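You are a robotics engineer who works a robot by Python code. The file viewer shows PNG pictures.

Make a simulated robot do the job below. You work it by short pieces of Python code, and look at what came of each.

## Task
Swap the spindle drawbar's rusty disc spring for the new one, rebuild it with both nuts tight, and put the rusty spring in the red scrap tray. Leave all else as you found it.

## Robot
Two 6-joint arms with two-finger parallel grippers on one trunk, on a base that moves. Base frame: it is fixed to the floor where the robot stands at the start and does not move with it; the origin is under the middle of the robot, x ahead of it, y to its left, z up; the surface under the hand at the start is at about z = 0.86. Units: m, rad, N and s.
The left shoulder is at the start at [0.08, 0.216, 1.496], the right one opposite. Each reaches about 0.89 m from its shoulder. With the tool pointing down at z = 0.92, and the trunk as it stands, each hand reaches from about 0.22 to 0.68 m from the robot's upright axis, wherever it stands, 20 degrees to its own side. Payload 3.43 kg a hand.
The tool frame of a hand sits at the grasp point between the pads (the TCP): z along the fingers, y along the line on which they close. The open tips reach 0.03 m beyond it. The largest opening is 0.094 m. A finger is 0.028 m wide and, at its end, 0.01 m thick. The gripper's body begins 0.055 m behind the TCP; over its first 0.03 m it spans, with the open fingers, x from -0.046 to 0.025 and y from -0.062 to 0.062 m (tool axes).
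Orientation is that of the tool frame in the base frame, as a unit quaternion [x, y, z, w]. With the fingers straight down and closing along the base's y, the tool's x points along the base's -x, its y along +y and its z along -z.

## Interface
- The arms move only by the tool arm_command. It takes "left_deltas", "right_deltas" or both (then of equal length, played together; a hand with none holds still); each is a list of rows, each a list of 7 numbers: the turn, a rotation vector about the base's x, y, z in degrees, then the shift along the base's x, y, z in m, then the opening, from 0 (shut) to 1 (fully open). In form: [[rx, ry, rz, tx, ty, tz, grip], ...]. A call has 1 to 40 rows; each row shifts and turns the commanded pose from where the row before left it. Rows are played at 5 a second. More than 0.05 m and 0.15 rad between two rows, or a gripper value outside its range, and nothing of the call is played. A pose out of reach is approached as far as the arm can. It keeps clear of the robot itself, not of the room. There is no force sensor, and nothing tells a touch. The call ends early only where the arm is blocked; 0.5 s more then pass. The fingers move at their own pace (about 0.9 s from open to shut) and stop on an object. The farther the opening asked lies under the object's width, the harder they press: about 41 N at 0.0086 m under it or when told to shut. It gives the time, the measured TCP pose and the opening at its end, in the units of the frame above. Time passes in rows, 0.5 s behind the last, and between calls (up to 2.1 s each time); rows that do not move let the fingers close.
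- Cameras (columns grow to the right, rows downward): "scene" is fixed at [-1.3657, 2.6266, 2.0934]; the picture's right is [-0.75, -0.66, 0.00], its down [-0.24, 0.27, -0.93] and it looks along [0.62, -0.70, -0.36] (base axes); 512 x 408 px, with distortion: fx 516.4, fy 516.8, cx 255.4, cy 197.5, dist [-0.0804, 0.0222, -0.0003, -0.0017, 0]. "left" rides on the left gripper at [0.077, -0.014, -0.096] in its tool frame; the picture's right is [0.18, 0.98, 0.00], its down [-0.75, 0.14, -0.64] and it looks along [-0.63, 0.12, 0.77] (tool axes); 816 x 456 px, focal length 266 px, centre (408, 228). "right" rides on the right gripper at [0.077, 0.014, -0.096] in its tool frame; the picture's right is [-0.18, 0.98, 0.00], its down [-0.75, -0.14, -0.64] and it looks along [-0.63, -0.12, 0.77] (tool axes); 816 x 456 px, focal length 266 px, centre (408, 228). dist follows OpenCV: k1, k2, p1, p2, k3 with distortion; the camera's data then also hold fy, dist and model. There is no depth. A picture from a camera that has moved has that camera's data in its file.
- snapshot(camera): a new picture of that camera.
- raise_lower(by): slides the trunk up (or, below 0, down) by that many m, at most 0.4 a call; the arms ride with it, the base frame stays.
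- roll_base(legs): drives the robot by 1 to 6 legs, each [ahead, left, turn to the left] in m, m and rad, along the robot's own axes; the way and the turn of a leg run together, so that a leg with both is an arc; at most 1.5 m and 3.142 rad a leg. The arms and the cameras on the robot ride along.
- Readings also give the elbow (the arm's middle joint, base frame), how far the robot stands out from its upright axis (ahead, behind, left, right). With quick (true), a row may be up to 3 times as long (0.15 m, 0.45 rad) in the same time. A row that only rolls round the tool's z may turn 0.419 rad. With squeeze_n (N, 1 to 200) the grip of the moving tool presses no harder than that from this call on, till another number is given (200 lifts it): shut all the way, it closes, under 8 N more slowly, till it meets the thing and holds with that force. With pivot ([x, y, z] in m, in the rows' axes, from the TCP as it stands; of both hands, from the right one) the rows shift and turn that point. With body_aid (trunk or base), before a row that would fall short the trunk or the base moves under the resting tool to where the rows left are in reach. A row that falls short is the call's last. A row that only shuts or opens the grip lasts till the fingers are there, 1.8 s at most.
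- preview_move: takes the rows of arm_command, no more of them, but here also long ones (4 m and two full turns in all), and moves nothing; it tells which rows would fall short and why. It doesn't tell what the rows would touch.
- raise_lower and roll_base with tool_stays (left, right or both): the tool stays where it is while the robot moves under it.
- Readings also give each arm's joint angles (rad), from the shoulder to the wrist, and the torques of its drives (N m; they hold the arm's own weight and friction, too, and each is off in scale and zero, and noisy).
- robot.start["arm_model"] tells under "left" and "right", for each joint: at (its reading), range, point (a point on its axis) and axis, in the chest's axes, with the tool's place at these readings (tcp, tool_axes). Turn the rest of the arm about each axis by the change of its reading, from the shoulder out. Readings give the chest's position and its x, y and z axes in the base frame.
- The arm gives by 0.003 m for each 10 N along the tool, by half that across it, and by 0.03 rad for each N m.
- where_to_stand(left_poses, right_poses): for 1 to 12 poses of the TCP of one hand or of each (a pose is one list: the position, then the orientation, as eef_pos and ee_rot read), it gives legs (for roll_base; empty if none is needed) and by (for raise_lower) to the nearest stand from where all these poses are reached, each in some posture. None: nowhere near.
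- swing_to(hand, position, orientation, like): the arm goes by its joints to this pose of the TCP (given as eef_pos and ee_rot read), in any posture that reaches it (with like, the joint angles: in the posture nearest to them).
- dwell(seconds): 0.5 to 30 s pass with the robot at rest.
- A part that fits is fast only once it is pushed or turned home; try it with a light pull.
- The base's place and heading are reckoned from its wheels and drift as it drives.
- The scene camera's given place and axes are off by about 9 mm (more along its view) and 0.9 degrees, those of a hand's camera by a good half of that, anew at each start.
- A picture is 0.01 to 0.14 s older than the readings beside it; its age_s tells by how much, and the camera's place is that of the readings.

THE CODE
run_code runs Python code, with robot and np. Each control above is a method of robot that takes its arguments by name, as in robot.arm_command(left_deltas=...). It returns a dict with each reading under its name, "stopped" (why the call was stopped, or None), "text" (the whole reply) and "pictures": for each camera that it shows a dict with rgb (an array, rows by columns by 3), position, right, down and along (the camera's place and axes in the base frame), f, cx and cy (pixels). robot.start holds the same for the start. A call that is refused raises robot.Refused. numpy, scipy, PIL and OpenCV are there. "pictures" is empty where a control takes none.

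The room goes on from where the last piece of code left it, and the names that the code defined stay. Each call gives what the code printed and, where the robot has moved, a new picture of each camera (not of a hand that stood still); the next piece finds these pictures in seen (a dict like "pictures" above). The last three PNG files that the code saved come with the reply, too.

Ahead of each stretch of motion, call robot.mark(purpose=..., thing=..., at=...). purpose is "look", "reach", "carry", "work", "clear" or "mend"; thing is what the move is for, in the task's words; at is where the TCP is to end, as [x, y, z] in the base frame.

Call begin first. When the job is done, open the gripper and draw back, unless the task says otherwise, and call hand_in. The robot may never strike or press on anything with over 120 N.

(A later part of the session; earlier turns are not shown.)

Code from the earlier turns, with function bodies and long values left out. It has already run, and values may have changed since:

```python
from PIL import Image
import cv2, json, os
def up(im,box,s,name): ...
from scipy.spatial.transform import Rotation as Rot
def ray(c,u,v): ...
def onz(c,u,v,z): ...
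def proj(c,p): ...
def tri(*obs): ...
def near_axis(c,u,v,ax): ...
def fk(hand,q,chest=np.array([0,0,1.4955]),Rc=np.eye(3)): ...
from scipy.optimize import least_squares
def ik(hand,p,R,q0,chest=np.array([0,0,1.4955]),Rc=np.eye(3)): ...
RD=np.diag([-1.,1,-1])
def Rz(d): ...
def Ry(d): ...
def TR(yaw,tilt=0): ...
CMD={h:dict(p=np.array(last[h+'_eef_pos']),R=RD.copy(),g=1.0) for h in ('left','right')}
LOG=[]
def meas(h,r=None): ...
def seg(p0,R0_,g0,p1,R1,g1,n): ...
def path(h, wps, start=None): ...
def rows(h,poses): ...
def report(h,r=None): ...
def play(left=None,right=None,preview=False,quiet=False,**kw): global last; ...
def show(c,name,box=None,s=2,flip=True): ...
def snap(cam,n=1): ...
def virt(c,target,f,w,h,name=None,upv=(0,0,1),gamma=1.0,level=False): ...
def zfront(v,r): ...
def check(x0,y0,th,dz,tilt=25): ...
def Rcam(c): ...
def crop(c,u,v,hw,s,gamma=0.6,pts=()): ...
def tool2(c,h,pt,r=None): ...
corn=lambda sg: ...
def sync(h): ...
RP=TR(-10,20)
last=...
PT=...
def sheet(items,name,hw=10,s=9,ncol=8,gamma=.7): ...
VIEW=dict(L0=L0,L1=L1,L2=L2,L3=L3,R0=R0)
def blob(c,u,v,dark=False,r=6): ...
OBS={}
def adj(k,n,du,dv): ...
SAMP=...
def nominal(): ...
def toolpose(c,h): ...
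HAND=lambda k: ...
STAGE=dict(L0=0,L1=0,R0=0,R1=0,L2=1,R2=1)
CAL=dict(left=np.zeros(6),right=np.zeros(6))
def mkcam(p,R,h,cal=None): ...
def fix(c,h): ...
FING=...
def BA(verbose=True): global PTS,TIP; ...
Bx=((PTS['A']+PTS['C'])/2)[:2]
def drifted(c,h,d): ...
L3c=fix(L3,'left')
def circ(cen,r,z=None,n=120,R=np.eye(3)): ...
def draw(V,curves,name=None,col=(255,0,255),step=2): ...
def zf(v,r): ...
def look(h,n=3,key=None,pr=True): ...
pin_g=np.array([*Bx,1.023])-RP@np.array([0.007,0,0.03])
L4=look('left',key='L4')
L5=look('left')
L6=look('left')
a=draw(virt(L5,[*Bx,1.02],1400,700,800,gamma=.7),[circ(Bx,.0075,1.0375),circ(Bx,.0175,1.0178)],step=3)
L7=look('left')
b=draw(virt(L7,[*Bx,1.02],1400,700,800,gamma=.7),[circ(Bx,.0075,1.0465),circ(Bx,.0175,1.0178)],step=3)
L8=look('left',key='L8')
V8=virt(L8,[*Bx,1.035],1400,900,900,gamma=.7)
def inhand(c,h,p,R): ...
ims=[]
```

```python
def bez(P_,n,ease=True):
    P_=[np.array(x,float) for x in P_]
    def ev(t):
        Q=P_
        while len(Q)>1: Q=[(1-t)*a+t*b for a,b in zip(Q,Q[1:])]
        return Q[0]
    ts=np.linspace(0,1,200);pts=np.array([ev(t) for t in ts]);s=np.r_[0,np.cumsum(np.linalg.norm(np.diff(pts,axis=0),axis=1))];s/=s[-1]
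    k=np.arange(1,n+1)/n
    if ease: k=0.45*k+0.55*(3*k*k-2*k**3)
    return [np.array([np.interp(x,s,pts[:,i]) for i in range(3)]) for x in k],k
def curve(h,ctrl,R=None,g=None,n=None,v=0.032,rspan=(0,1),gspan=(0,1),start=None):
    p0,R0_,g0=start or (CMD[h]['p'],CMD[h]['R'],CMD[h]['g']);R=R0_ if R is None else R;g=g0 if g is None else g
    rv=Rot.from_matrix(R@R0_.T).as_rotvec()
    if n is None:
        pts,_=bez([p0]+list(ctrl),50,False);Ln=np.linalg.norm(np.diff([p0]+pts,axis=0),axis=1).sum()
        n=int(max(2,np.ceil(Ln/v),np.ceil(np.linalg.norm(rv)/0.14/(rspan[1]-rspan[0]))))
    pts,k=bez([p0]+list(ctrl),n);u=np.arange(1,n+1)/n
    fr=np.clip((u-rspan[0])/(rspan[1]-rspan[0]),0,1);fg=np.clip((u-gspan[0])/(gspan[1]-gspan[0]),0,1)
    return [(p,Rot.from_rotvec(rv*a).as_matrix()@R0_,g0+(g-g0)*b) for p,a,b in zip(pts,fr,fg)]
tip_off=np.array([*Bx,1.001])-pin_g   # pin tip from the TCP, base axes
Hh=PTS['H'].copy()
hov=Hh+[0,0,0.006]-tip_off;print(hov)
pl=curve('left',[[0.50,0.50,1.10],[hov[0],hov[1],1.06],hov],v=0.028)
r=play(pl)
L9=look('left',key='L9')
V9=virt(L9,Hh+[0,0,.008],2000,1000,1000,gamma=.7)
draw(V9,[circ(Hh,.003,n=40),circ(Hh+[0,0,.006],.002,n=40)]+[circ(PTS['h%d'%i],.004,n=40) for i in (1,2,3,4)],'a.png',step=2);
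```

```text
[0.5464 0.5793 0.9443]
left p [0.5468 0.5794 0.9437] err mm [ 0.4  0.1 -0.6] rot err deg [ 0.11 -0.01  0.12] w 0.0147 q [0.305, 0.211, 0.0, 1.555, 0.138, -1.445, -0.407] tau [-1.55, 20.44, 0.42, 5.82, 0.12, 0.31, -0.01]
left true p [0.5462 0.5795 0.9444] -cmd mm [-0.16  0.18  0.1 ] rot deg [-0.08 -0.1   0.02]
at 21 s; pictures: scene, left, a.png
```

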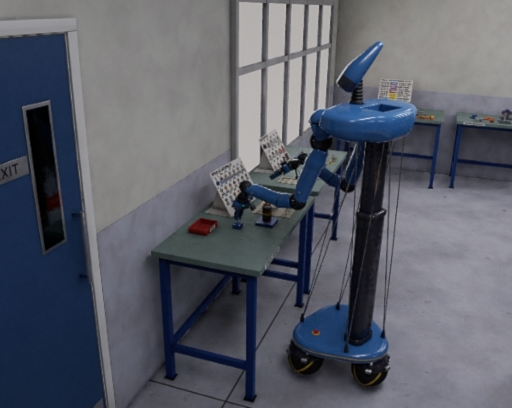

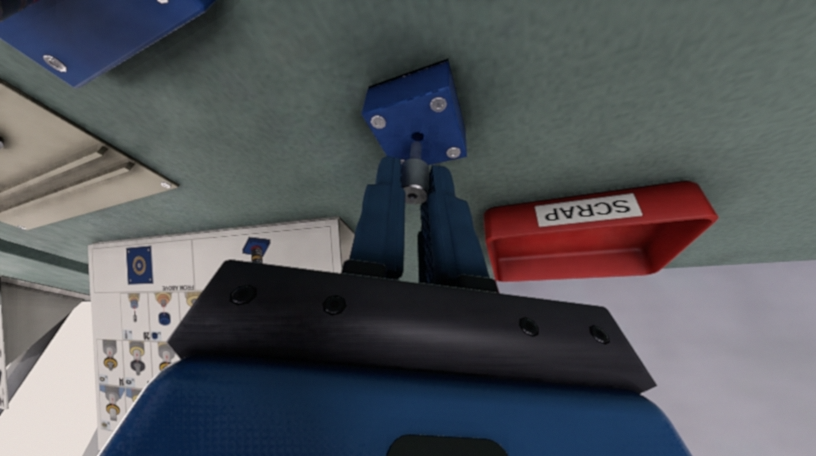

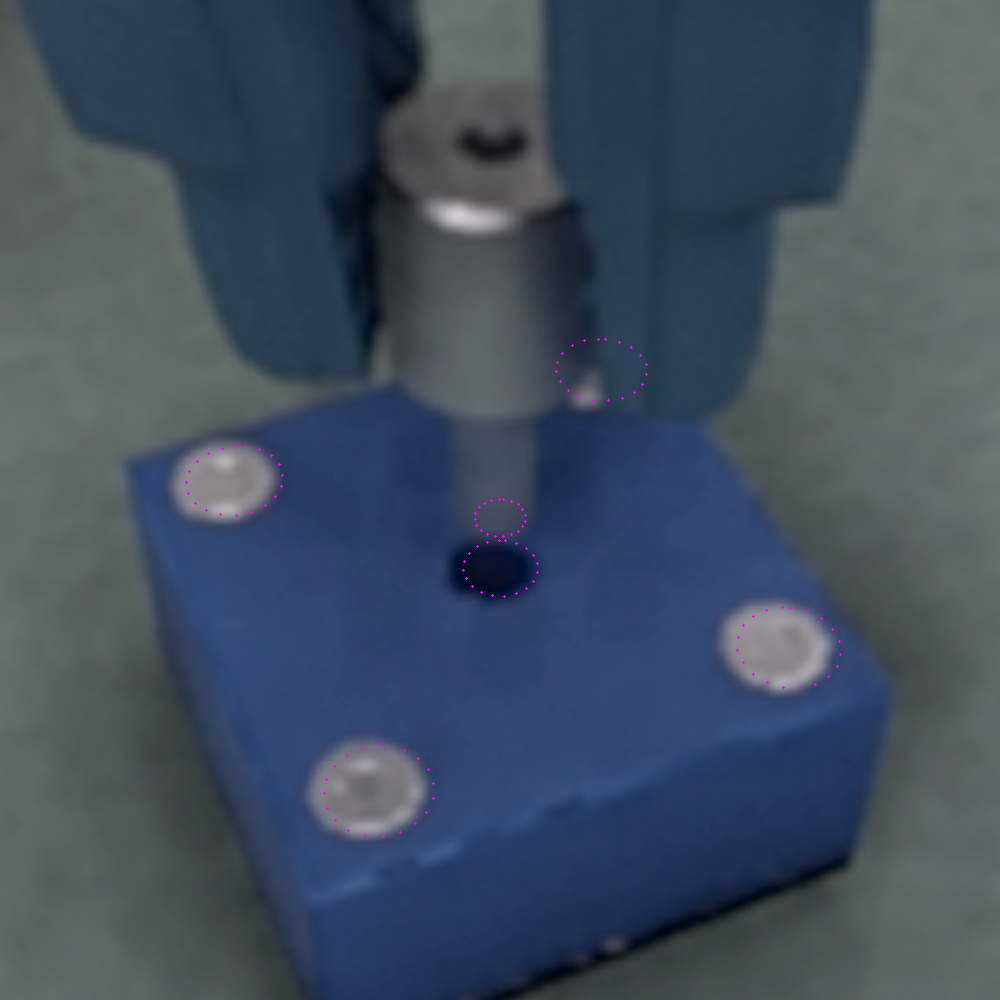

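```python
hov2=hov+[0,0.0003,0]
r=play(path('left',[dict(p=hov2+[0,0,-0.004],n=1),dict(p=hov2+[0,0,-0.011],n=3)]))
L10=look('left')
V9=virt(L10,Hh+[0,0,.008],2000,1000,1000,'a.png',gamma=.7)
```

```text
left p [0.5462 0.5808 0.9322] err mm [-0.2  1.2 -1.1] rot err deg [ 0.22 -0.02  0.14] w 0.0147 q [0.304, 0.213, 0.0, 1.518, 0.138, -1.408, -0.41] tau [-1.51, 19.08, 0.63, 5.73, 0.41, 0.22, -0.02]
left true p [0.5464 0.579  0.9326] -cmd mm [-0.02 -0.63 -0.7 ] rot deg [-0.07 -0.04  0.12]
at 22 s; pictures: scene, left, a.png
```

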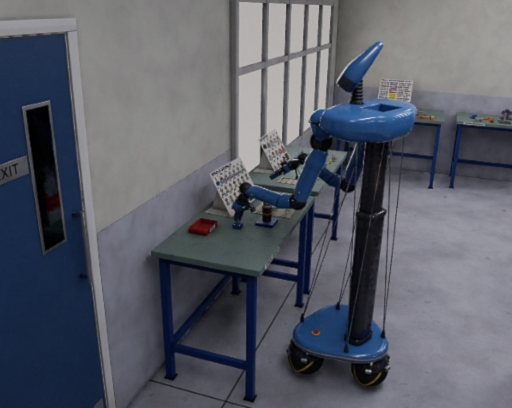

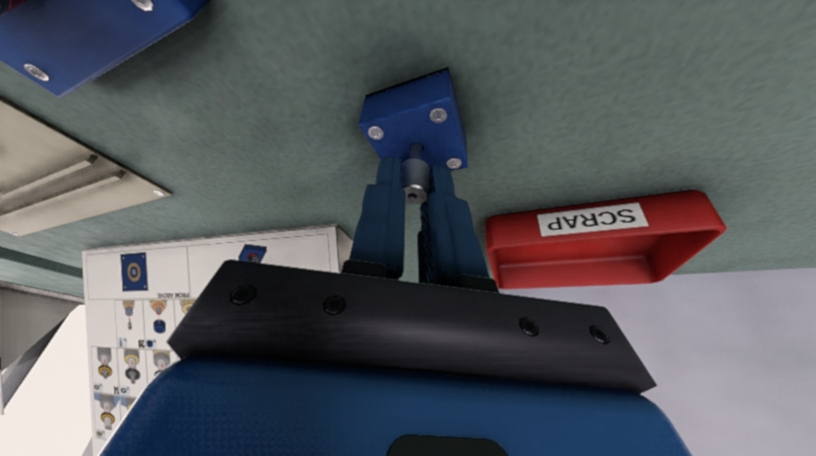

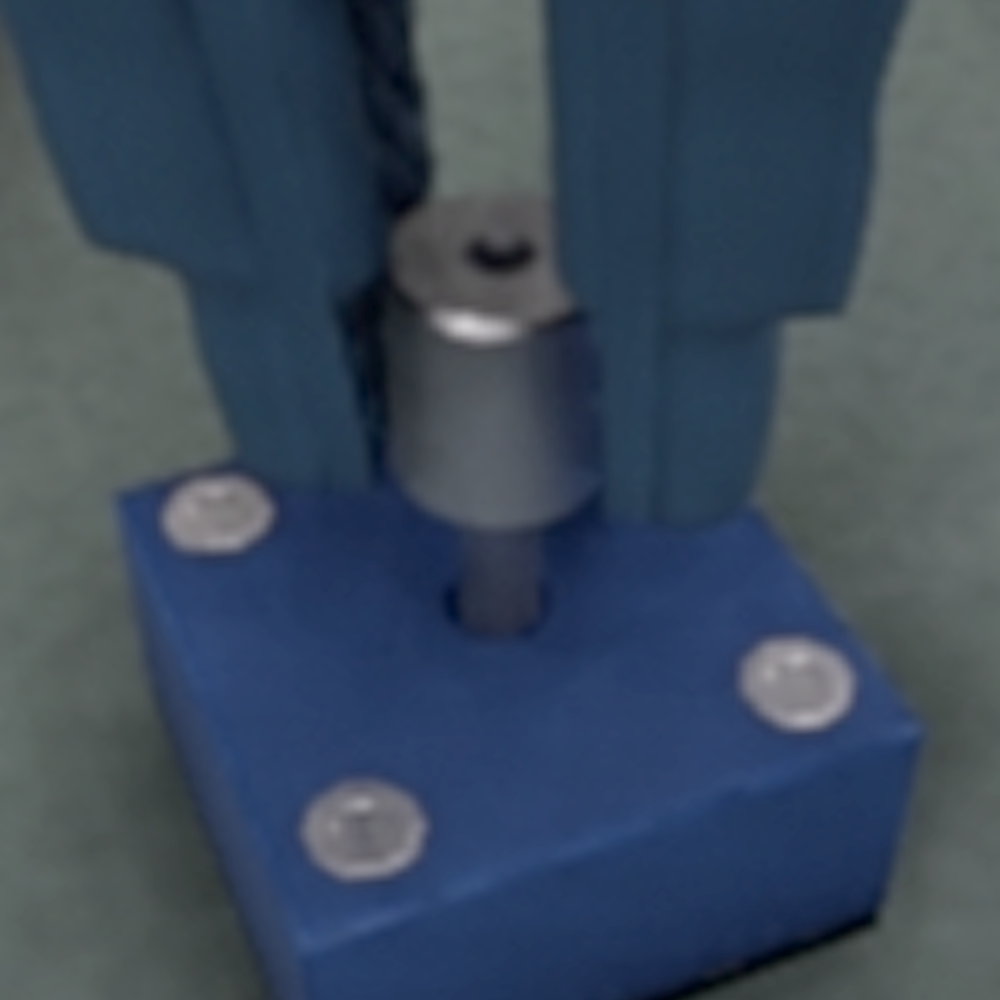

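```python
pin_set=hov2+[0.0002,0.0002,-0.0225]
r=play(path('left',[dict(p=pin_set,n=3)]))
L11=look('left')
if r['left_joint torques'][1]>16.5:
    robot.mark(purpose='clear',thing='pin in its holder',at=list(map(float,pin_set)))
    r=play(path('left',[dict(g=0.32,n=1)]))
L12=look('left')
a=virt(L11,Hh+[0,0,.008],1600,750,800,gamma=.7)['rgb'];b=virt(L12,Hh+[0,0,.008],1600,750,800,gamma=.7)['rgb']
Image.fromarray(np.hstack([a,b])).save('a.png')
```

```text
left p [0.5476 0.5806 0.9208] err mm [ 1.   0.8 -1. ] rot err deg [ 0.11 -0.01  0.12] w 0.0147 q [0.304, 0.213, 0.0, 1.482, 0.14, -1.374, -0.415] tau [-1.35, 19.82, 0.63, 6.22, 0.33, 0.07, -0.02]
left true p [0.5474 0.5797 0.9205] -cmd mm [ 0.84 -0.08 -1.26] rot deg [-0.08 -0.01 -0.01]
left p [0.5479 0.5796 0.922 ] err mm [ 1.3 -0.2  0.2] rot err deg [ 0.11 -0.01  0.12] w 0.0306 q [0.304, 0.213, 0.0, 1.484, 0.14, -1.375, -0.415] tau [-1.25, 19.82, 0.86, 5.75, 0.23, 0.21, -0.02]
left true p [0.5482 0.5799 0.9221] -cmd mm [1.58 0.1  0.34] rot deg [-0.09  0.04  0.04]
at 24 s; pictures: scene, left, a.png
```

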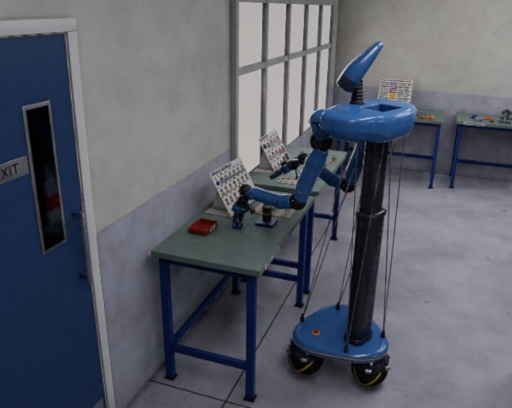

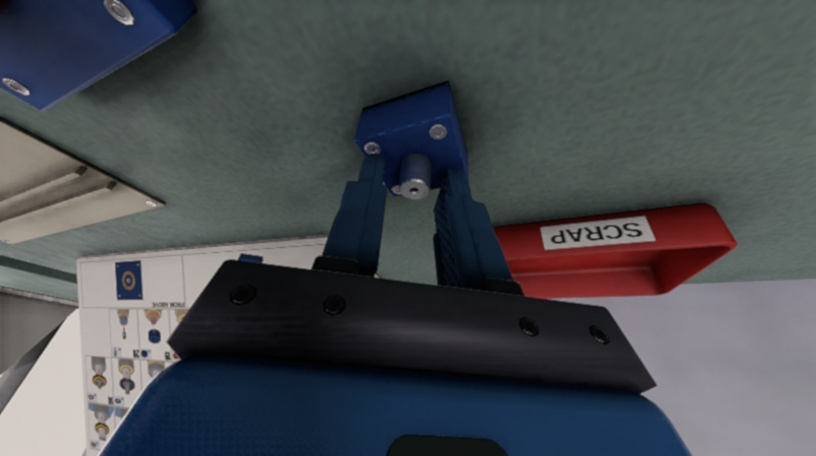

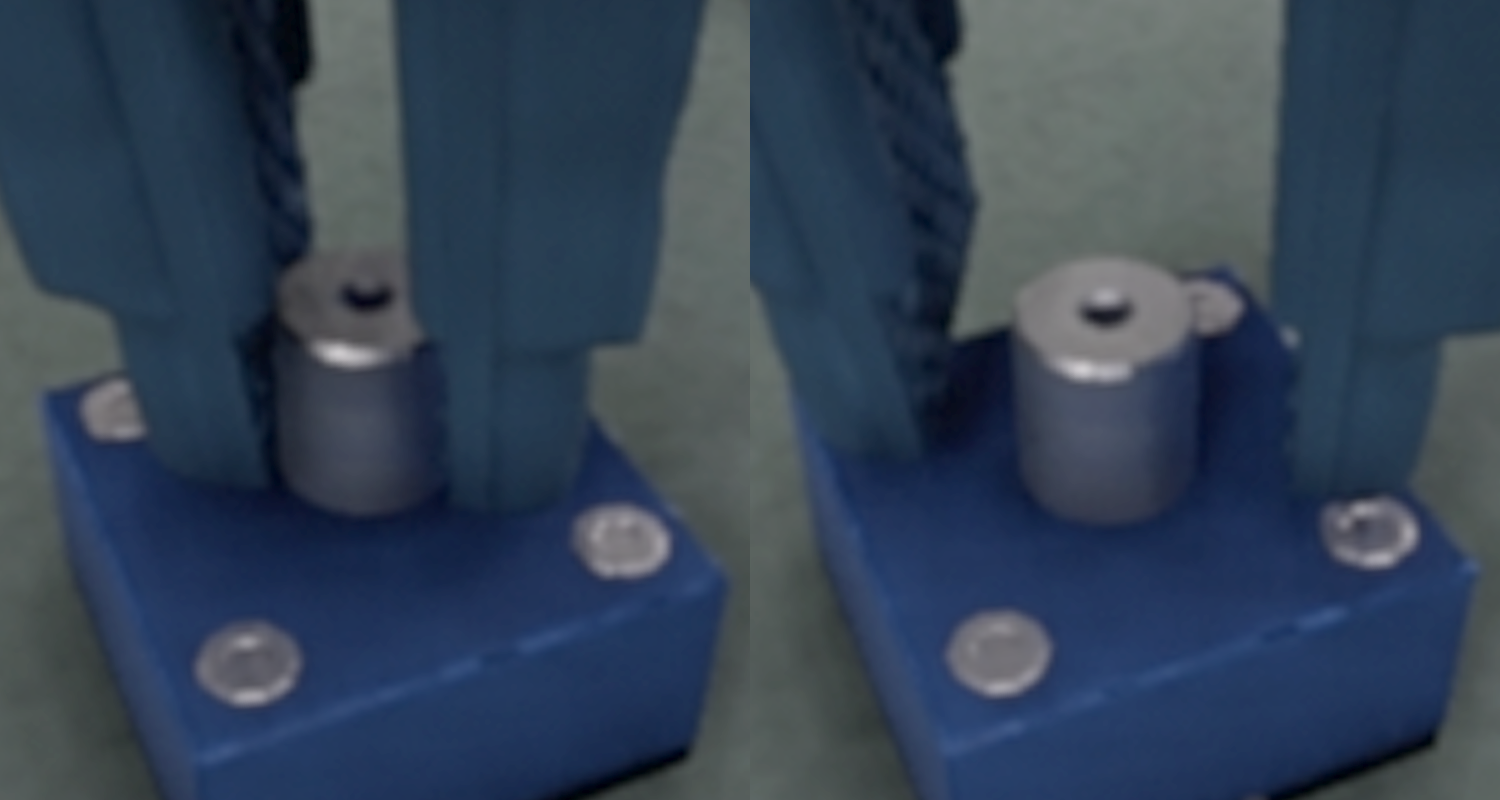

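```python
def Rspin(dir_yaw,tilt,yaw): return Rz(dir_yaw)@Ry(-tilt)@Rz(yaw-dir_yaw)@RD
N=20
watch_p=np.array([Bx[0]-0.11*np.cos(np.radians(-55)),Bx[1]-0.11*np.sin(np.radians(-55)),1.005]);watch_R=TR(-55,55)
p0=CMD['left']['p']
pl=path('left',[dict(p=p0+[-0.004,0,0.028],n=2)])
pl+=curve('left',[p0+[-0.015,0,0.08],[0.44,0.56,1.01],watch_p],R=watch_R,g=0.85,n=12,start=pl[-1])
blue_pre=np.array([*Bx,1.058])
pts,k=bez([CMD['right']['p'],[0.53,0.33,1.09],[*Bx,1.085],blue_pre],N)
pr=[]
for i,p in enumerate(pts):
    u=(i+1)/N
    pr.append((p,Rspin(21,55*(1-min(1,u/0.85)),21-141*u),1-0.42*u))
r=play(pl,pr,preview=True)
print(max(np.linalg.norm(x[:3]) for x in rows('right',pr)),max(np.linalg.norm(x[:3]) for x in rows('left',pl)))
ch=np.array(last['chest position']);Rc=np.array(last['chest axes']).T
q,e=ik('left',watch_p,watch_R,last['left_joint angles'],ch,Rc);print(q,e,fk('left',q,ch,Rc)[2][[3,5]])
```

```text
20 rows every row is in reach
7.756056842910878 4.703714525666375
[ 0.6244 -0.176   0.      1.9527  0.9621 -1.6459 -1.3719] 4.912350691909429e-10 [[0.0348 0.4755 1.0939]
 [0.3049 0.6441 1.1226]]
at 24 s; pictures: scene
```

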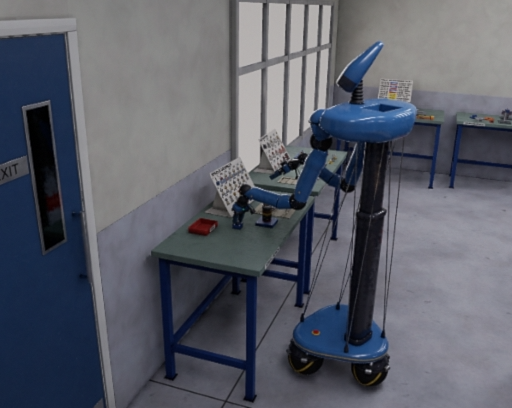

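```python
robot.mark(purpose='reach',thing='blue lock nut',at=[float(Bx[0]),float(Bx[1]),1.036])
r=play(pl,pr)
L13=look('left',key='L13');R5=look('right',key='R5')
MODEL=[(.0175,1.0177),(.0175,1.0044),(.0235,.997),(.0275,.9823),(.0275,.9706),(.0275,.948)]
def fingers(c,w,h=None):
    out=[]
    for sy in (1,-1):
        t=np.linspace(-1,1,15)
        out.append(c['tp']+np.c_[TIP[0]*t+TIP[3],0*t+sy*(w/2+TIP[1]),0*t+TIP[2]]@c['tR'].T)
    return out
a=draw(virt(L13,[*Bx,1.01],2000,800,1000,gamma=.7,level=True),[circ(Bx,r_,z) for r_,z in MODEL]+fingers(R5,r['right_width']),step=2)
b=draw(virt(R5,[*Bx,1.0],1500,800,1000,gamma=.7),[circ(Bx,r_,z) for r_,z in MODEL[:4]]+fingers(R5,r['right_width']),step=2)
Image.fromarray(np.hstack([a,b])).save('a.png')
```

```text
left p [0.4033 0.5058 1.0041] err mm [ 2.1 -0.8 -0.9] rot err deg [0.07 0.28 0.44] w 0.0793 q [0.618, -0.178, 0.0, 1.953, 0.956, -1.639, -1.365] tau [-1.46, 8.23, 0.42, 5.53, 1.05, 0.0, -0.05]
right p [0.464  0.4158 1.0566] err mm [-0.3 -0.6 -1.4] rot err deg [ 0.04  0.16 -0.16] w 0.0542 q [-0.752, 0.653, 0.0, 1.251, 0.0, -1.906, 2.784] tau [-0.69, 18.97, 0.22, 6.7, -0.03, -0.2, 0.14]
left true p [0.4014 0.5056 1.0045] -cmd mm [ 0.17 -0.93 -0.47] rot deg [0.15 0.3  0.33]
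right true p [0.4673 0.4142 1.0561] -cmd mm [ 2.93 -2.27 -1.89] rot deg [-0.09  0.08 -0.21]
at 28 s; pictures: scene, right, left, a.png
```

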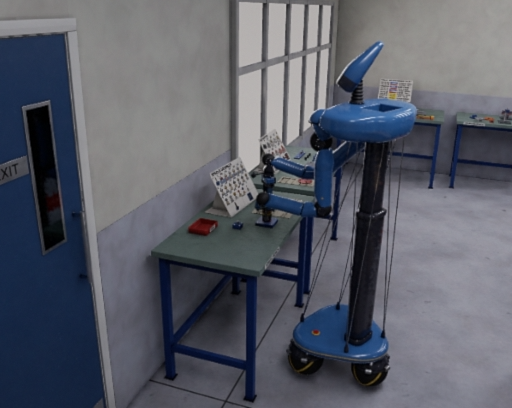

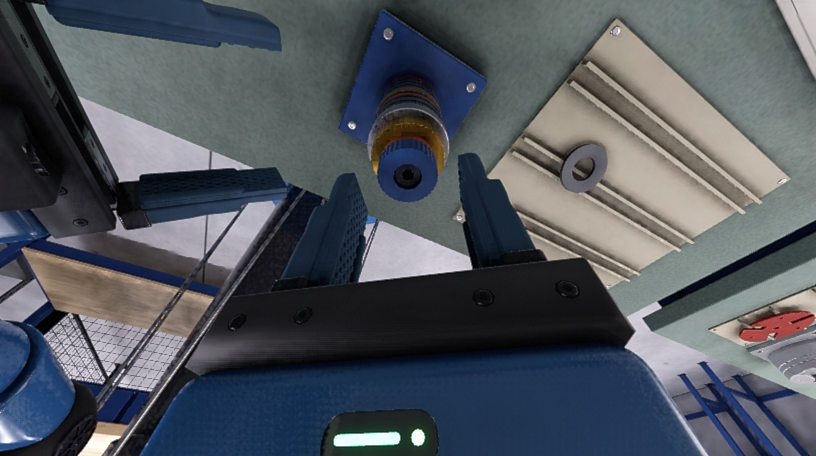

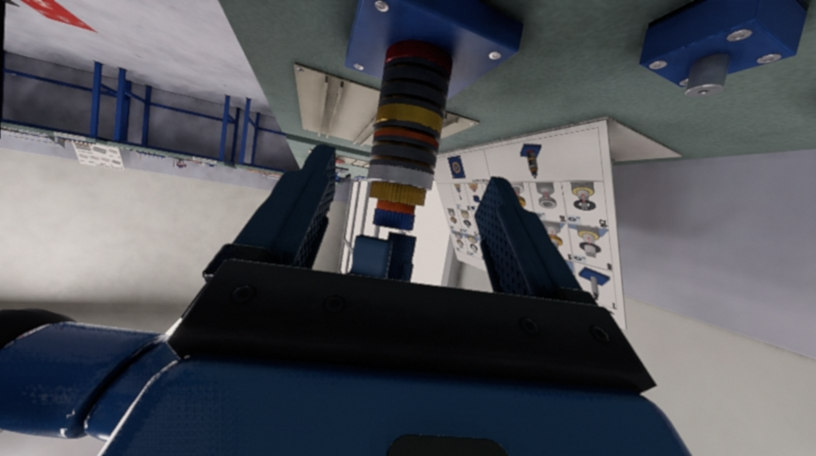

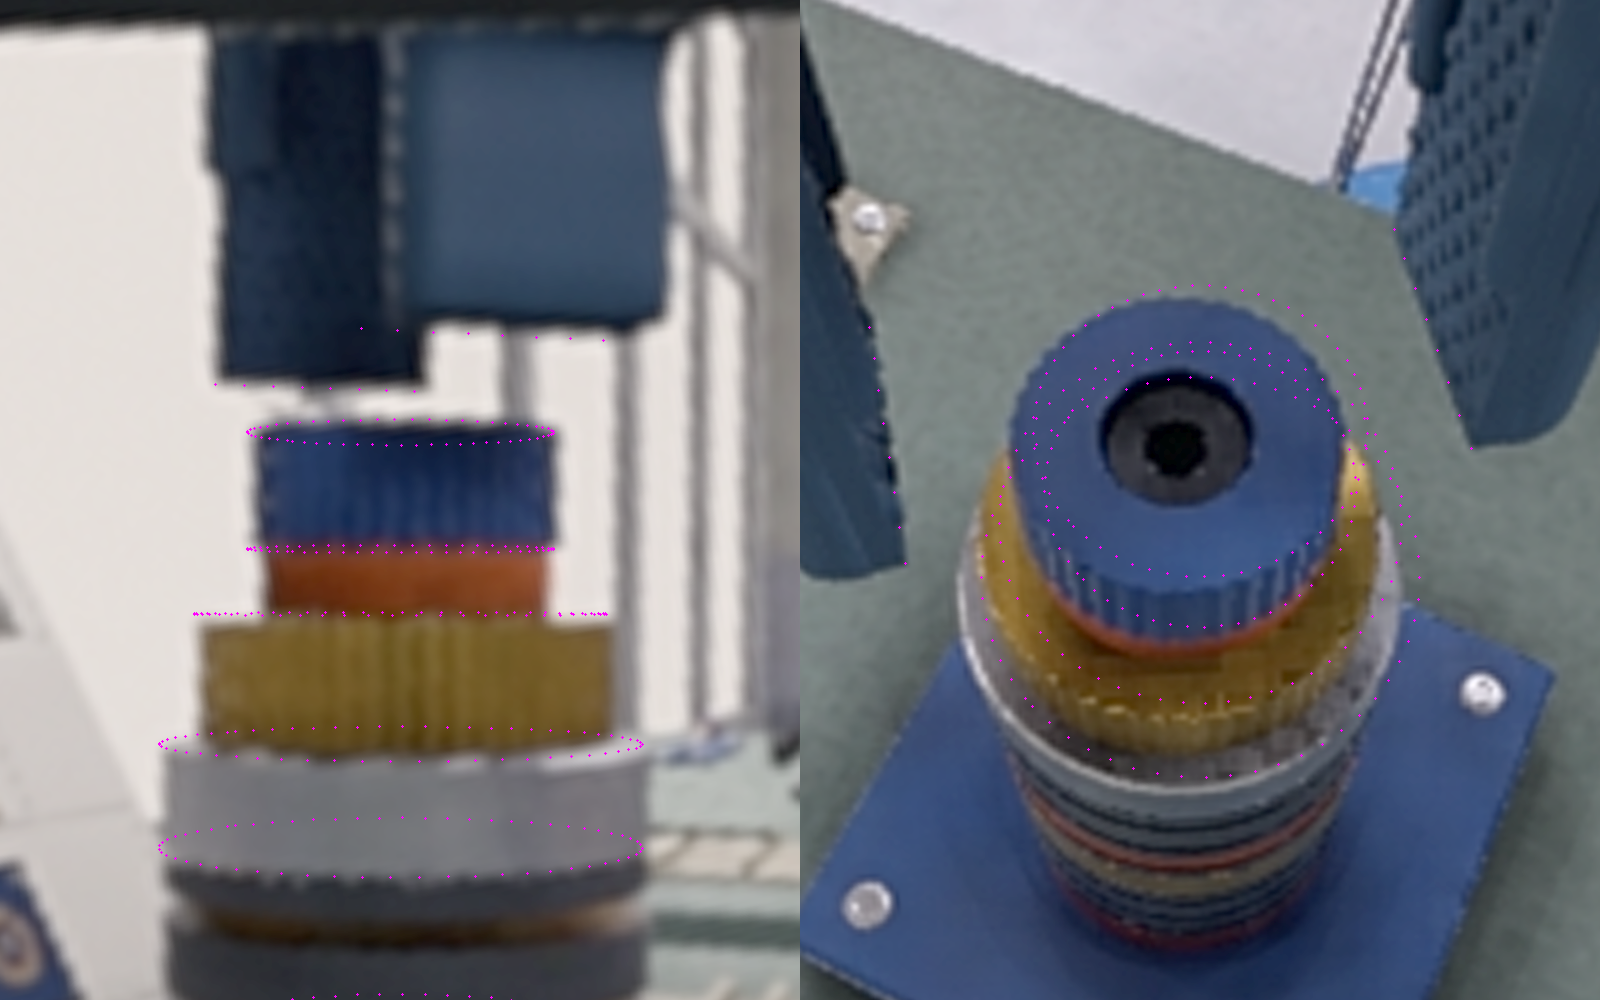

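```python
INFO={}   # key -> (TCP reading, commanded pose)
def reg(key,h,rr,cmd): INFO[key]=(meas(h,rr),cmd)
reg('L0','left',robot.start,None);reg('R0','right',robot.start,None);reg('L1','left',LOG[0],None)
def findlog(c):
    for s in SAMP:
        if s[0] is c: return s[1]
for k,cmd in (('L3',None),('L4',(pin_g,RP)),('L8',(pin_g+[0,0,.036],RP)),('L9',(hov,RP)),('L13',(watch_p,watch_R)),('R5',(CMD['right']['p'],CMD['right']['R']))):
    reg(k,HAND(k),findlog(VIEW[k]),cmd)
VIEW['L12']=L12['raw'];reg('L12','left',findlog(L12['raw']),(pin_set,RP))
NOM,sd=nominal();print(NOM['right'][0],sd,len(SAMP))
def prior_pose(k):
    p,R=toolpose(VIEW[k],HAND(k))
    if k not in INFO: return p,R,1.2e-3
    (pm,Rm),cmd=INFO[k]
    if cmd is None: return .3*p+.7*pm,R,7e-4
    return .15*p+.35*pm+.5*cmd[0],R,6e-4
def pcam(k):
    p,R,_=prior_pose(k);o=mkcam(p,R,HAND(k));o['rgb']=VIEW[k]['rgb'];o['tp']=p;o['tR']=R;return o
def blob3(c,P3,rad=.004,dark=False):
    # rectify onto the horizontal plane, find the centre of the round head there
    s=1e-4*rad/.004;n=90
    for it in range(3):
        X,Y=np.meshgrid(np.arange(-n,n+1)*s,np.arange(-n,n+1)*s)
        uv=proj(c,np.stack([P3[0]+X,P3[1]+Y,P3[2]+0*X],-1)).astype(np.float32)
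        pa=cv2.remap(c['rgb'],uv[...,0],uv[...,1],cv2.INTER_LINEAR).astype(float);d=np.hypot(X,Y)/rad
        ch=-pa.sum(-1) if dark else pa[...,0]
        bg=np.median(ch[(d>1.35)&(d<1.6)]);fg=np.percentile(ch[d<1.2],70 if not dark else 85)
        w=np.clip((ch-bg-.4*(fg-bg))/(.3*(fg-bg)+1e-6),0,1)*(d<(1.9 if it==0 else 1.35))
        P3=P3+np.array([(w*X).sum(),(w*Y).sum(),0])/w.sum()
    return tuple(proj(c,P3))
new={'L4':['C','H','h1','h2','h3','h4'],'L8':['C','H','h1','h2','h3','h4'],'L9':['D','H','h1','h2','h3'],'L12':['C','D','h1','h2'],'L13':['B','C','h1','h2'],'R5':['B','C','D']}
items=[]
for k in new:
    c=pcam(k)
    for n in new[k]:
        OBS[k,n]=blob3(c,PTS[n],.0036 if n=='H' else .0042,n=='H');items.append((k+n,c,OBS[k,n]))
for k,n,uv in [('R5','t1',(459,217)),('R5','t3',(615.5,30.5)),('R5','t2',(782,182)),('L9','t3',(165,185)),('L12','t3',(151,203)),('L8','t4',(37,67)),('L8','t3',(369,152))]:
    OBS[k,n]=uv;items.append((k+n,VIEW[k],uv))
sheet(items,'a.png',hw=12,s=8,ncol=8)
```

```text
[ 0.0765  0.0139 -0.0963] [0.0007 0.001  0.0007] 18
at 28 s; pictures: a.png
```

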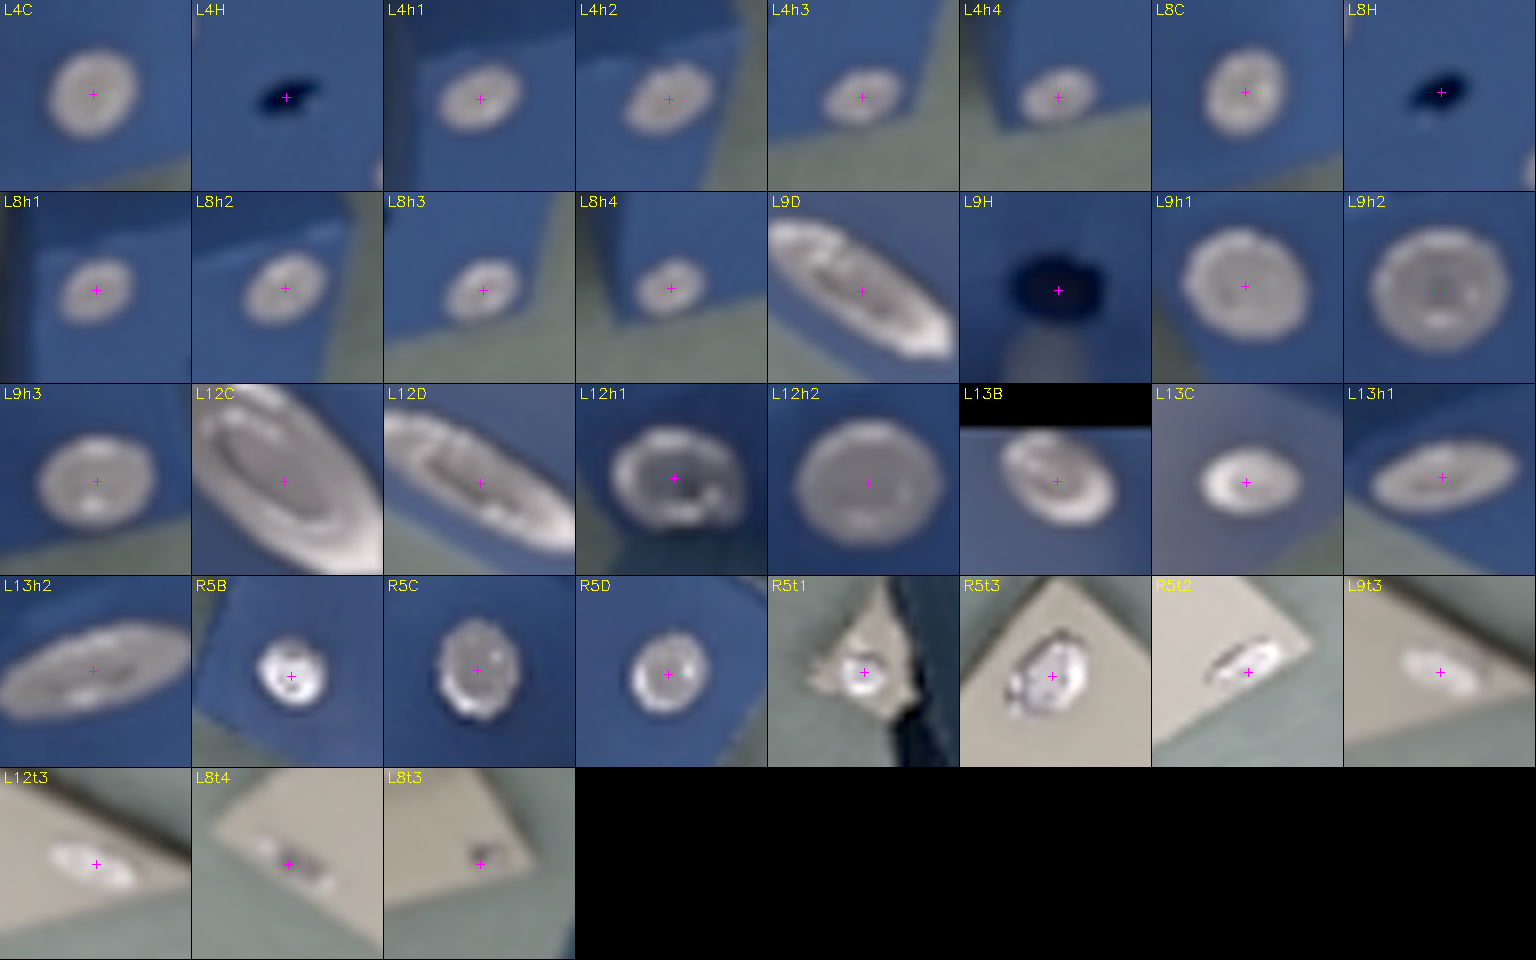

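```python
adj('R5','t2',-.4,-1.1);adj('R5','t3',-.3,-.3);adj('L8','t3',.6,-.9);adj('L8','t4',.4,0);adj('L12','t3',-.4,0)
from scipy.ndimage import map_coordinates, gaussian_filter1d
def edgefit(c,cen,r,a0=0,a1=360,span=.002,free='xy',n=72,iters=3,verbose=False,chan=None):
    # angles are counted from the side that faces the camera
    cen=np.array(cen,float);im=c['rgb'].astype(float)
    if chan is not None: im=(im@np.array(chan,float))[...,None]
    for it in range(iters):
        d=c['position']-cen;b=np.arctan2(d[1],d[0]);t=b+np.radians(np.linspace(a0,a1,n))
        E=np.c_[np.cos(t),np.sin(t),0*t];uv=proj(c,cen+r*E);tg=proj(c,cen+r*np.c_[np.cos(t+.01),np.sin(t+.01),0*t])-uv
        nr=np.c_[tg[:,1],-tg[:,0]];nr/=np.linalg.norm(nr,axis=1)[:,None]
        sp=max(2.0,span/(1+it)*c['f']/(-d@c['along']));s=np.arange(-sp,sp+.01,.1)
        pts=[];W=[]
        for i in range(n):
            q=uv[i]+s[:,None]*nr[i]
            pr_=np.stack([map_coordinates(im[...,k],[q[:,1],q[:,0]],order=1,mode='nearest') for k in range(im.shape[2])],-1)
            g=np.linalg.norm(gaussian_filter1d(pr_,5,axis=0,order=1,mode='nearest'),axis=1);j=np.argmax(g);pts.append(q[j]);W.append(min(g[j],2.)*(2<j<len(s)-3))
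        pts=np.array(pts);W=np.array(W)/max(1e-6,np.max(W))
        def un(x):
            c2=cen.copy();r2=r;k=0
            for ch in free:
                if ch=='r': r2=r+x[k]
                else: c2['xyz'.index(ch)]+=x[k]
                k+=1
            return c2,r2
        def f(x):
            c2,r2=un(x);return W*((proj(c,c2+r2*E)-pts)*nr).sum(1)
        so=least_squares(f,np.zeros(len(free)),loss='cauchy',f_scale=.3,x_scale=1e-3);cen,r=un(so.x)
    if verbose: print('edgefit',cen,round(r,5),'med res',np.median(np.abs(so.fun)).round(2))
    return cen,r
PT['N']=np.array([*Bx,1.0177])
for k,(a0,a1) in dict(R5=(60,300),L8=(70,290)).items():
    c=pcam(k);cen,rr=edgefit(c,PT['N'],.0175,a0,a1,span=.003,free='xyr',verbose=True)
    cen,rr=edgefit(c,cen,.008,0,360,span=.002,free='xyr',verbose=True);OBS[k,'N']=tuple(proj(c,cen))
def BA(verbose=True):
    global PTS,TIP,POSE
    names=sorted({n for k,n in OBS});views=sorted({k for k,n in OBS})
    TP={k:prior_pose(k) for k in views};ob={k:[n for kk,n in OBS if kk==k] for k in views}
    def unpack(x):
        cal=dict(left=x[:6],right=x[6:12]);dr=x[12:18].reshape(2,3);tip=x[18:22]
        pts=dict(zip(names,x[22:22+3*len(names)].reshape(-1,3)));vn=dict(zip(views,x[22+3*len(names):].reshape(-1,6)))
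        return cal,dr,tip,pts,vn
    def pose(k,vn,dr):
        p,R,_=TP[k];p=p+vn[k][:3];R=Rot.from_rotvec(vn[k][3:]).as_matrix()@R
        if k in STAGE:
            d=dr[STAGE[k]];Q=Rot.from_rotvec([0,0,d[2]]).as_matrix();o=np.array([0,.15,0]);p=Q@(p-o)+o+[d[0],d[1],0];R=Q@R
        return p,R
    def f(x,det=False):
        cal,dr,tip,pts,vn=unpack(x);res=[];D_={}
        for k in views:
            c=mkcam(*pose(k,vn,dr),HAND(k),cal[HAND(k)]);res+=list(vn[k][:3]/TP[k][2])+list(vn[k][3:]/2e-3)
            E=proj(c,np.array([pts[n] for n in ob[k]]))-np.array([OBS[k,n] for n in ob[k]])
            for n,e in zip(ob[k],E): D_[k,n]=e;res+=list(e/(.8 if n[0] in 'tT' else .35))
        c0={h:mkcam(np.zeros(3),np.eye(3),h,cal[h]) for h in cal}
        for h,w,(sx,sy),uv in FING:
            e=proj(c0[h],[sx*tip[0]+tip[3],sy*(w/2+tip[1]),tip[2]])-uv;D_[h,w,sx,sy]=e;res+=list(e/.6)
        for h in cal: res+=list(cal[h][:3]/.003)+list(cal[h][3:]/.006)
        res+=list((dr/[.005,.005,.01]).ravel())+list((tip-[.014,0,.03,0])/[.0005,.0005,.0015,.0005])
        for n in names: res+=list((pts[n]-PT[n])/.03)
        for grp in ('ABCD',['h1','h2','h3','h4'],['t1','t2','t3','t4']):
            z=np.array([pts[n][2] for n in grp]);res+=list((z-z.mean())/1e-4)
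        m=(pts['A']+pts['C'])/2
        res+=list((pts['A']+pts['C']-pts['B']-pts['D'])/1e-4)+list((m-pts['T'])[:2]/3e-4)+list((m-pts['N'])[:2]/2e-4)+[(pts['T'][2]-pts['N'][2]-.0198)/4e-4]
        res+=list((sum(pts['h%d'%i] for i in (1,2,3,4))/4-pts['H'])[:2]/1e-4)
        return D_ if det else np.array(res)
    x0=np.r_[CAL['left'],CAL['right'],np.zeros(6),.014,0,.03,0,np.ravel([PTS.get(n,PT[n]) for n in names]),np.zeros(6*len(views))]
    s=least_squares(f,x0,x_scale=1e-3,loss='soft_l1',max_nfev=25);cal,dr,tip,pts,vn=unpack(s.x)
    sd=np.sqrt(np.diag(np.linalg.inv(s.jac.T@s.jac)));cs,ds,ts,ps,_=unpack(sd)
    CAL.update(cal);PTS=pts;TIP=tip;POSE={k:pose(k,vn,dr) for k in views}
    if verbose:
        for h in cal: print(h,np.round(cal[h]*1e3,2),'+-',np.round(cs[h]*1e3,2))
        print('drift',dr.ravel(),'tip',tip,ts)
        for n in names: print(n,pts[n],np.round(ps[n]*1e3,2))
        for k in views:
            if k in INFO and INFO[k][1] is not None: print(k,'pose-cmd',np.round((POSE[k][0]-INFO[k][1][0])*1e3,2),np.round(Rot.from_matrix(POSE[k][1]@INFO[k][1][1].T).as_rotvec(degrees=True),2))
        print({k:np.round(e,1).tolist() for k,e in f(s.x,True).items() if np.abs(e).max()>.8}, 'cost',s.cost)
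BA()
def bcam(k):
    p,R=POSE[k];o=mkcam(p,R,HAND(k));o['rgb']=VIEW[k]['rgb'];o['tp']=p;o['tR']=R;return o
Bx=PTS['N'][:2].copy();dz=PTS['N'][2]-1.0177
print('tip line centre - axis',(POSE['R5'][0]+POSE['R5'][1][:,2]*.03)[:2]-Bx)
a=draw(virt(bcam('L13'),[*Bx,1.01],2000,800,1000,gamma=.7,level=True),[circ(Bx,r_,z+dz) for r_,z in MODEL]+fingers(bcam('R5'),r['right_width']),step=2)
b=draw(virt(bcam('R5'),[*Bx,1.0],1500,800,1000,gamma=.7),[circ(Bx,r_,z+dz) for r_,z in MODEL[:4]]+fingers(bcam('R5'),r['right_width']),step=2)
Image.fromarray(np.hstack([a,b])).save('a.png')
```

```text
edgefit [0.4646 0.4172 1.0177] 0.01777 med res 0.19
edgefit [0.4645 0.417  1.0177] 0.00827 med res 0.11
edgefit [0.4639 0.4173 1.0177] 0.01769 med res 0.11
edgefit [0.4641 0.4173 1.0177] 0.00806 med res 0.1
left [-3.   -1.43  1.42 -4.77  1.68 -6.95] +- [0.54 0.32 0.76 2.05 1.67 1.53]
right [-0.52 -0.3  -2.51  1.91 -1.8  -7.51] +- [0.7  0.46 0.92 2.98 2.47 1.99]
drift [ 0.0002 -0.0035 -0.0035 -0.0011 -0.0004 -0.002 ] tip [0.0135 0.0007 0.0298 0.0002] [0.0002 0.0003 0.0011 0.0005]
A [0.4399 0.3615 0.8801] [0.48 0.5  0.75]
B [0.4085 0.4415 0.8801] [0.48 0.46 0.75]
C [0.4885 0.4729 0.8801] [0.43 0.37 0.74]
D [0.5199 0.3929 0.8801] [0.46 0.48 0.75]
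H [0.5501 0.58   0.8854] [0.62 0.45 0.8 ]
N [0.4642 0.4173 1.0181] [0.43 0.41 0.82]
T [0.4643 0.4173 1.0379] [0.5  0.46 0.78]
h1 [0.5405 0.5578 0.8863] [0.59 0.4  0.78]
h2 [0.5281 0.5896 0.8863] [0.59 0.45 0.78]
h3 [0.5598 0.602  0.8863] [0.68 0.5  0.79]
h4 [0.5722 0.5703 0.8863] [0.7  0.47 0.79]
t1 [0.421  0.2594 0.8643] [0.89 1.04 1.01]
t2 [0.7555 0.0512 0.8643] [1.46 1.58 1.01]
t3 [0.6407 0.3448 0.8643] [0.74 0.72 1.  ]
t4 [ 0.5365 -0.0351  0.8643] [1.23 1.51 1.01]
L12 pose-cmd [0.88 0.08 0.6 ] [ 0.07 -0.    0.07]
L13 pose-cmd [ 0.85 -0.51 -0.8 ] [0.19 0.25 0.39]
L4 pose-cmd [ 0.46  0.45 -0.21] [ 0.05 -0.    0.1 ]
L8 pose-cmd [ 0.42 -0.33 -0.44] [ 0.02 -0.12  0.06]
L9 pose-cmd [-0.32  0.39 -0.05] [ 0.02 -0.09  0.03]
R5 pose-cmd [ 0.3  -0.55 -1.  ] [ 0.02  0.17 -0.2 ]
{('right', 0.094, -1, 1): [0.3, -1.1]} cost 19.66581757044913
tip line centre - axis [ 0.0003 -0.0014]
at 28 s; pictures: a.png
```

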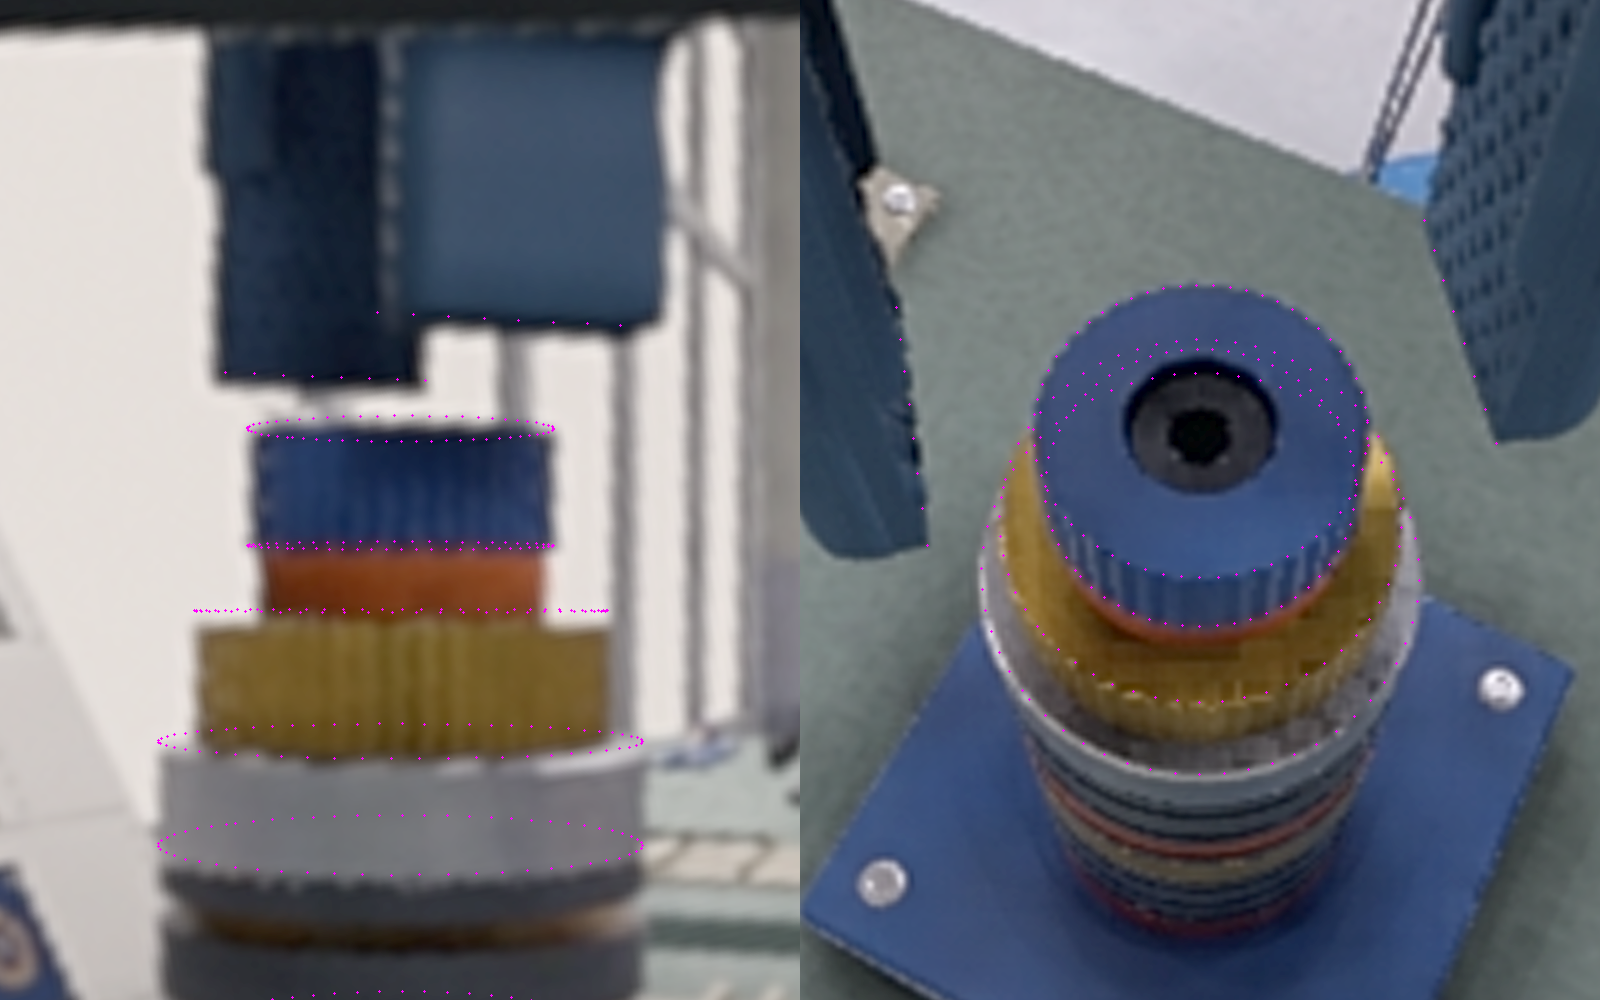

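```python
BR=CMD['right']['p'][:2]+[-0.0006,0.0012]   # commanded xy that centres the right hand
YAW=-120
robot.mark(purpose='reach',thing='blue lock nut',at=[float(BR[0]),float(BR[1]),1.038])
r=play(right=path('right',[dict(p=[*BR,1.045],n=1),dict(p=[*BR,1.038],n=2)]))
r=play(right=path('right',[dict(g=0,n=1)]),squeeze_n=200)
def side(z=1.005,w=600,h=700,f=2000,n=3,curves=()):
    c=snap('left',n);o=bcam('L13');o['rgb']=c['rgb']
    return draw(virt(o,[*Bx,z],f,w,h,gamma=.7,level=True),curves)
def handview(c,h,zt=0.03,w=600,h_=700,f=1500,curves=()):
    o=mkcam(np.zeros(3),RD,h);o['rgb']=c['rgb']
    return draw(virt(o,[0,0,-zt],f,w,h_,gamma=.7),curves)
def turn(dyaw,dz=0,step=20,g=None,**kw):
    global YAW
    n=int(np.ceil(abs(dyaw)/step));p=CMD['right']['p'];g0=CMD['right']['g']
    ps=[(p+np.array([0,0,dz])*k/n,TR(YAW+dyaw*k/n),g0 if g is None else g) for k in range(1,n+1)]
    r=play(right=ps,**kw);YAW+=dyaw;return r
s0=side();R6=look('right');h0=handview(R6,'right')
robot.mark(purpose='work',thing='unscrew the blue lock nut',at=[float(BR[0]),float(BR[1]),1.045])
r=turn(90,0,step=15)
s1=side();R7=look('right');h1=handview(R7,'right')
Image.fromarray(np.vstack([np.hstack([s0,s1]),np.hstack([h0,h1])])).save('a.png')
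```

```text
right p [0.4623 0.4161 1.0369] err mm [-1.4 -1.5 -1.1] rot err deg [-0.02  0.26 -0.1 ] w 0.0542 q [-0.756, 0.641, 0.0, 1.211, 0.0, -1.855, 2.784] tau [-0.4, 18.42, 0.19, 7.3, -0.03, -0.06, 0.07]
right p [0.4628 0.416  1.0364] err mm [-0.9 -1.6 -1.6] rot err deg [-0.21  0.14 -0.1 ] w 0.0344 q [-0.756, 0.642, 0.0, 1.21, 0.0, -1.854, 2.784] tau [-2.04, 20.63, 0.3, 8.64, 0.25, -0.06, 0.2]
right true p [0.4663 0.416  1.0362] -cmd mm [ 2.62 -1.69 -1.8 ] rot deg [-0.05  0.11 -0.08]
right p [0.4636 0.4167 1.0363] err mm [-0.1 -0.9 -1.7] rot err deg [-0.2  -0.3   0.09] w 0.0344 q [-0.757, 0.641, 0.0, 1.211, -0.005, -1.852, 1.211] tau [-3.38, 19.29, 0.04, 7.52, 0.86, -0.35, 0.08]
right true p [0.4645 0.4157 1.0365] -cmd mm [ 0.76 -1.93 -1.45] rot deg [-0.18 -0.04  0.09]
at 32 s; pictures: scene, right, a.png
```

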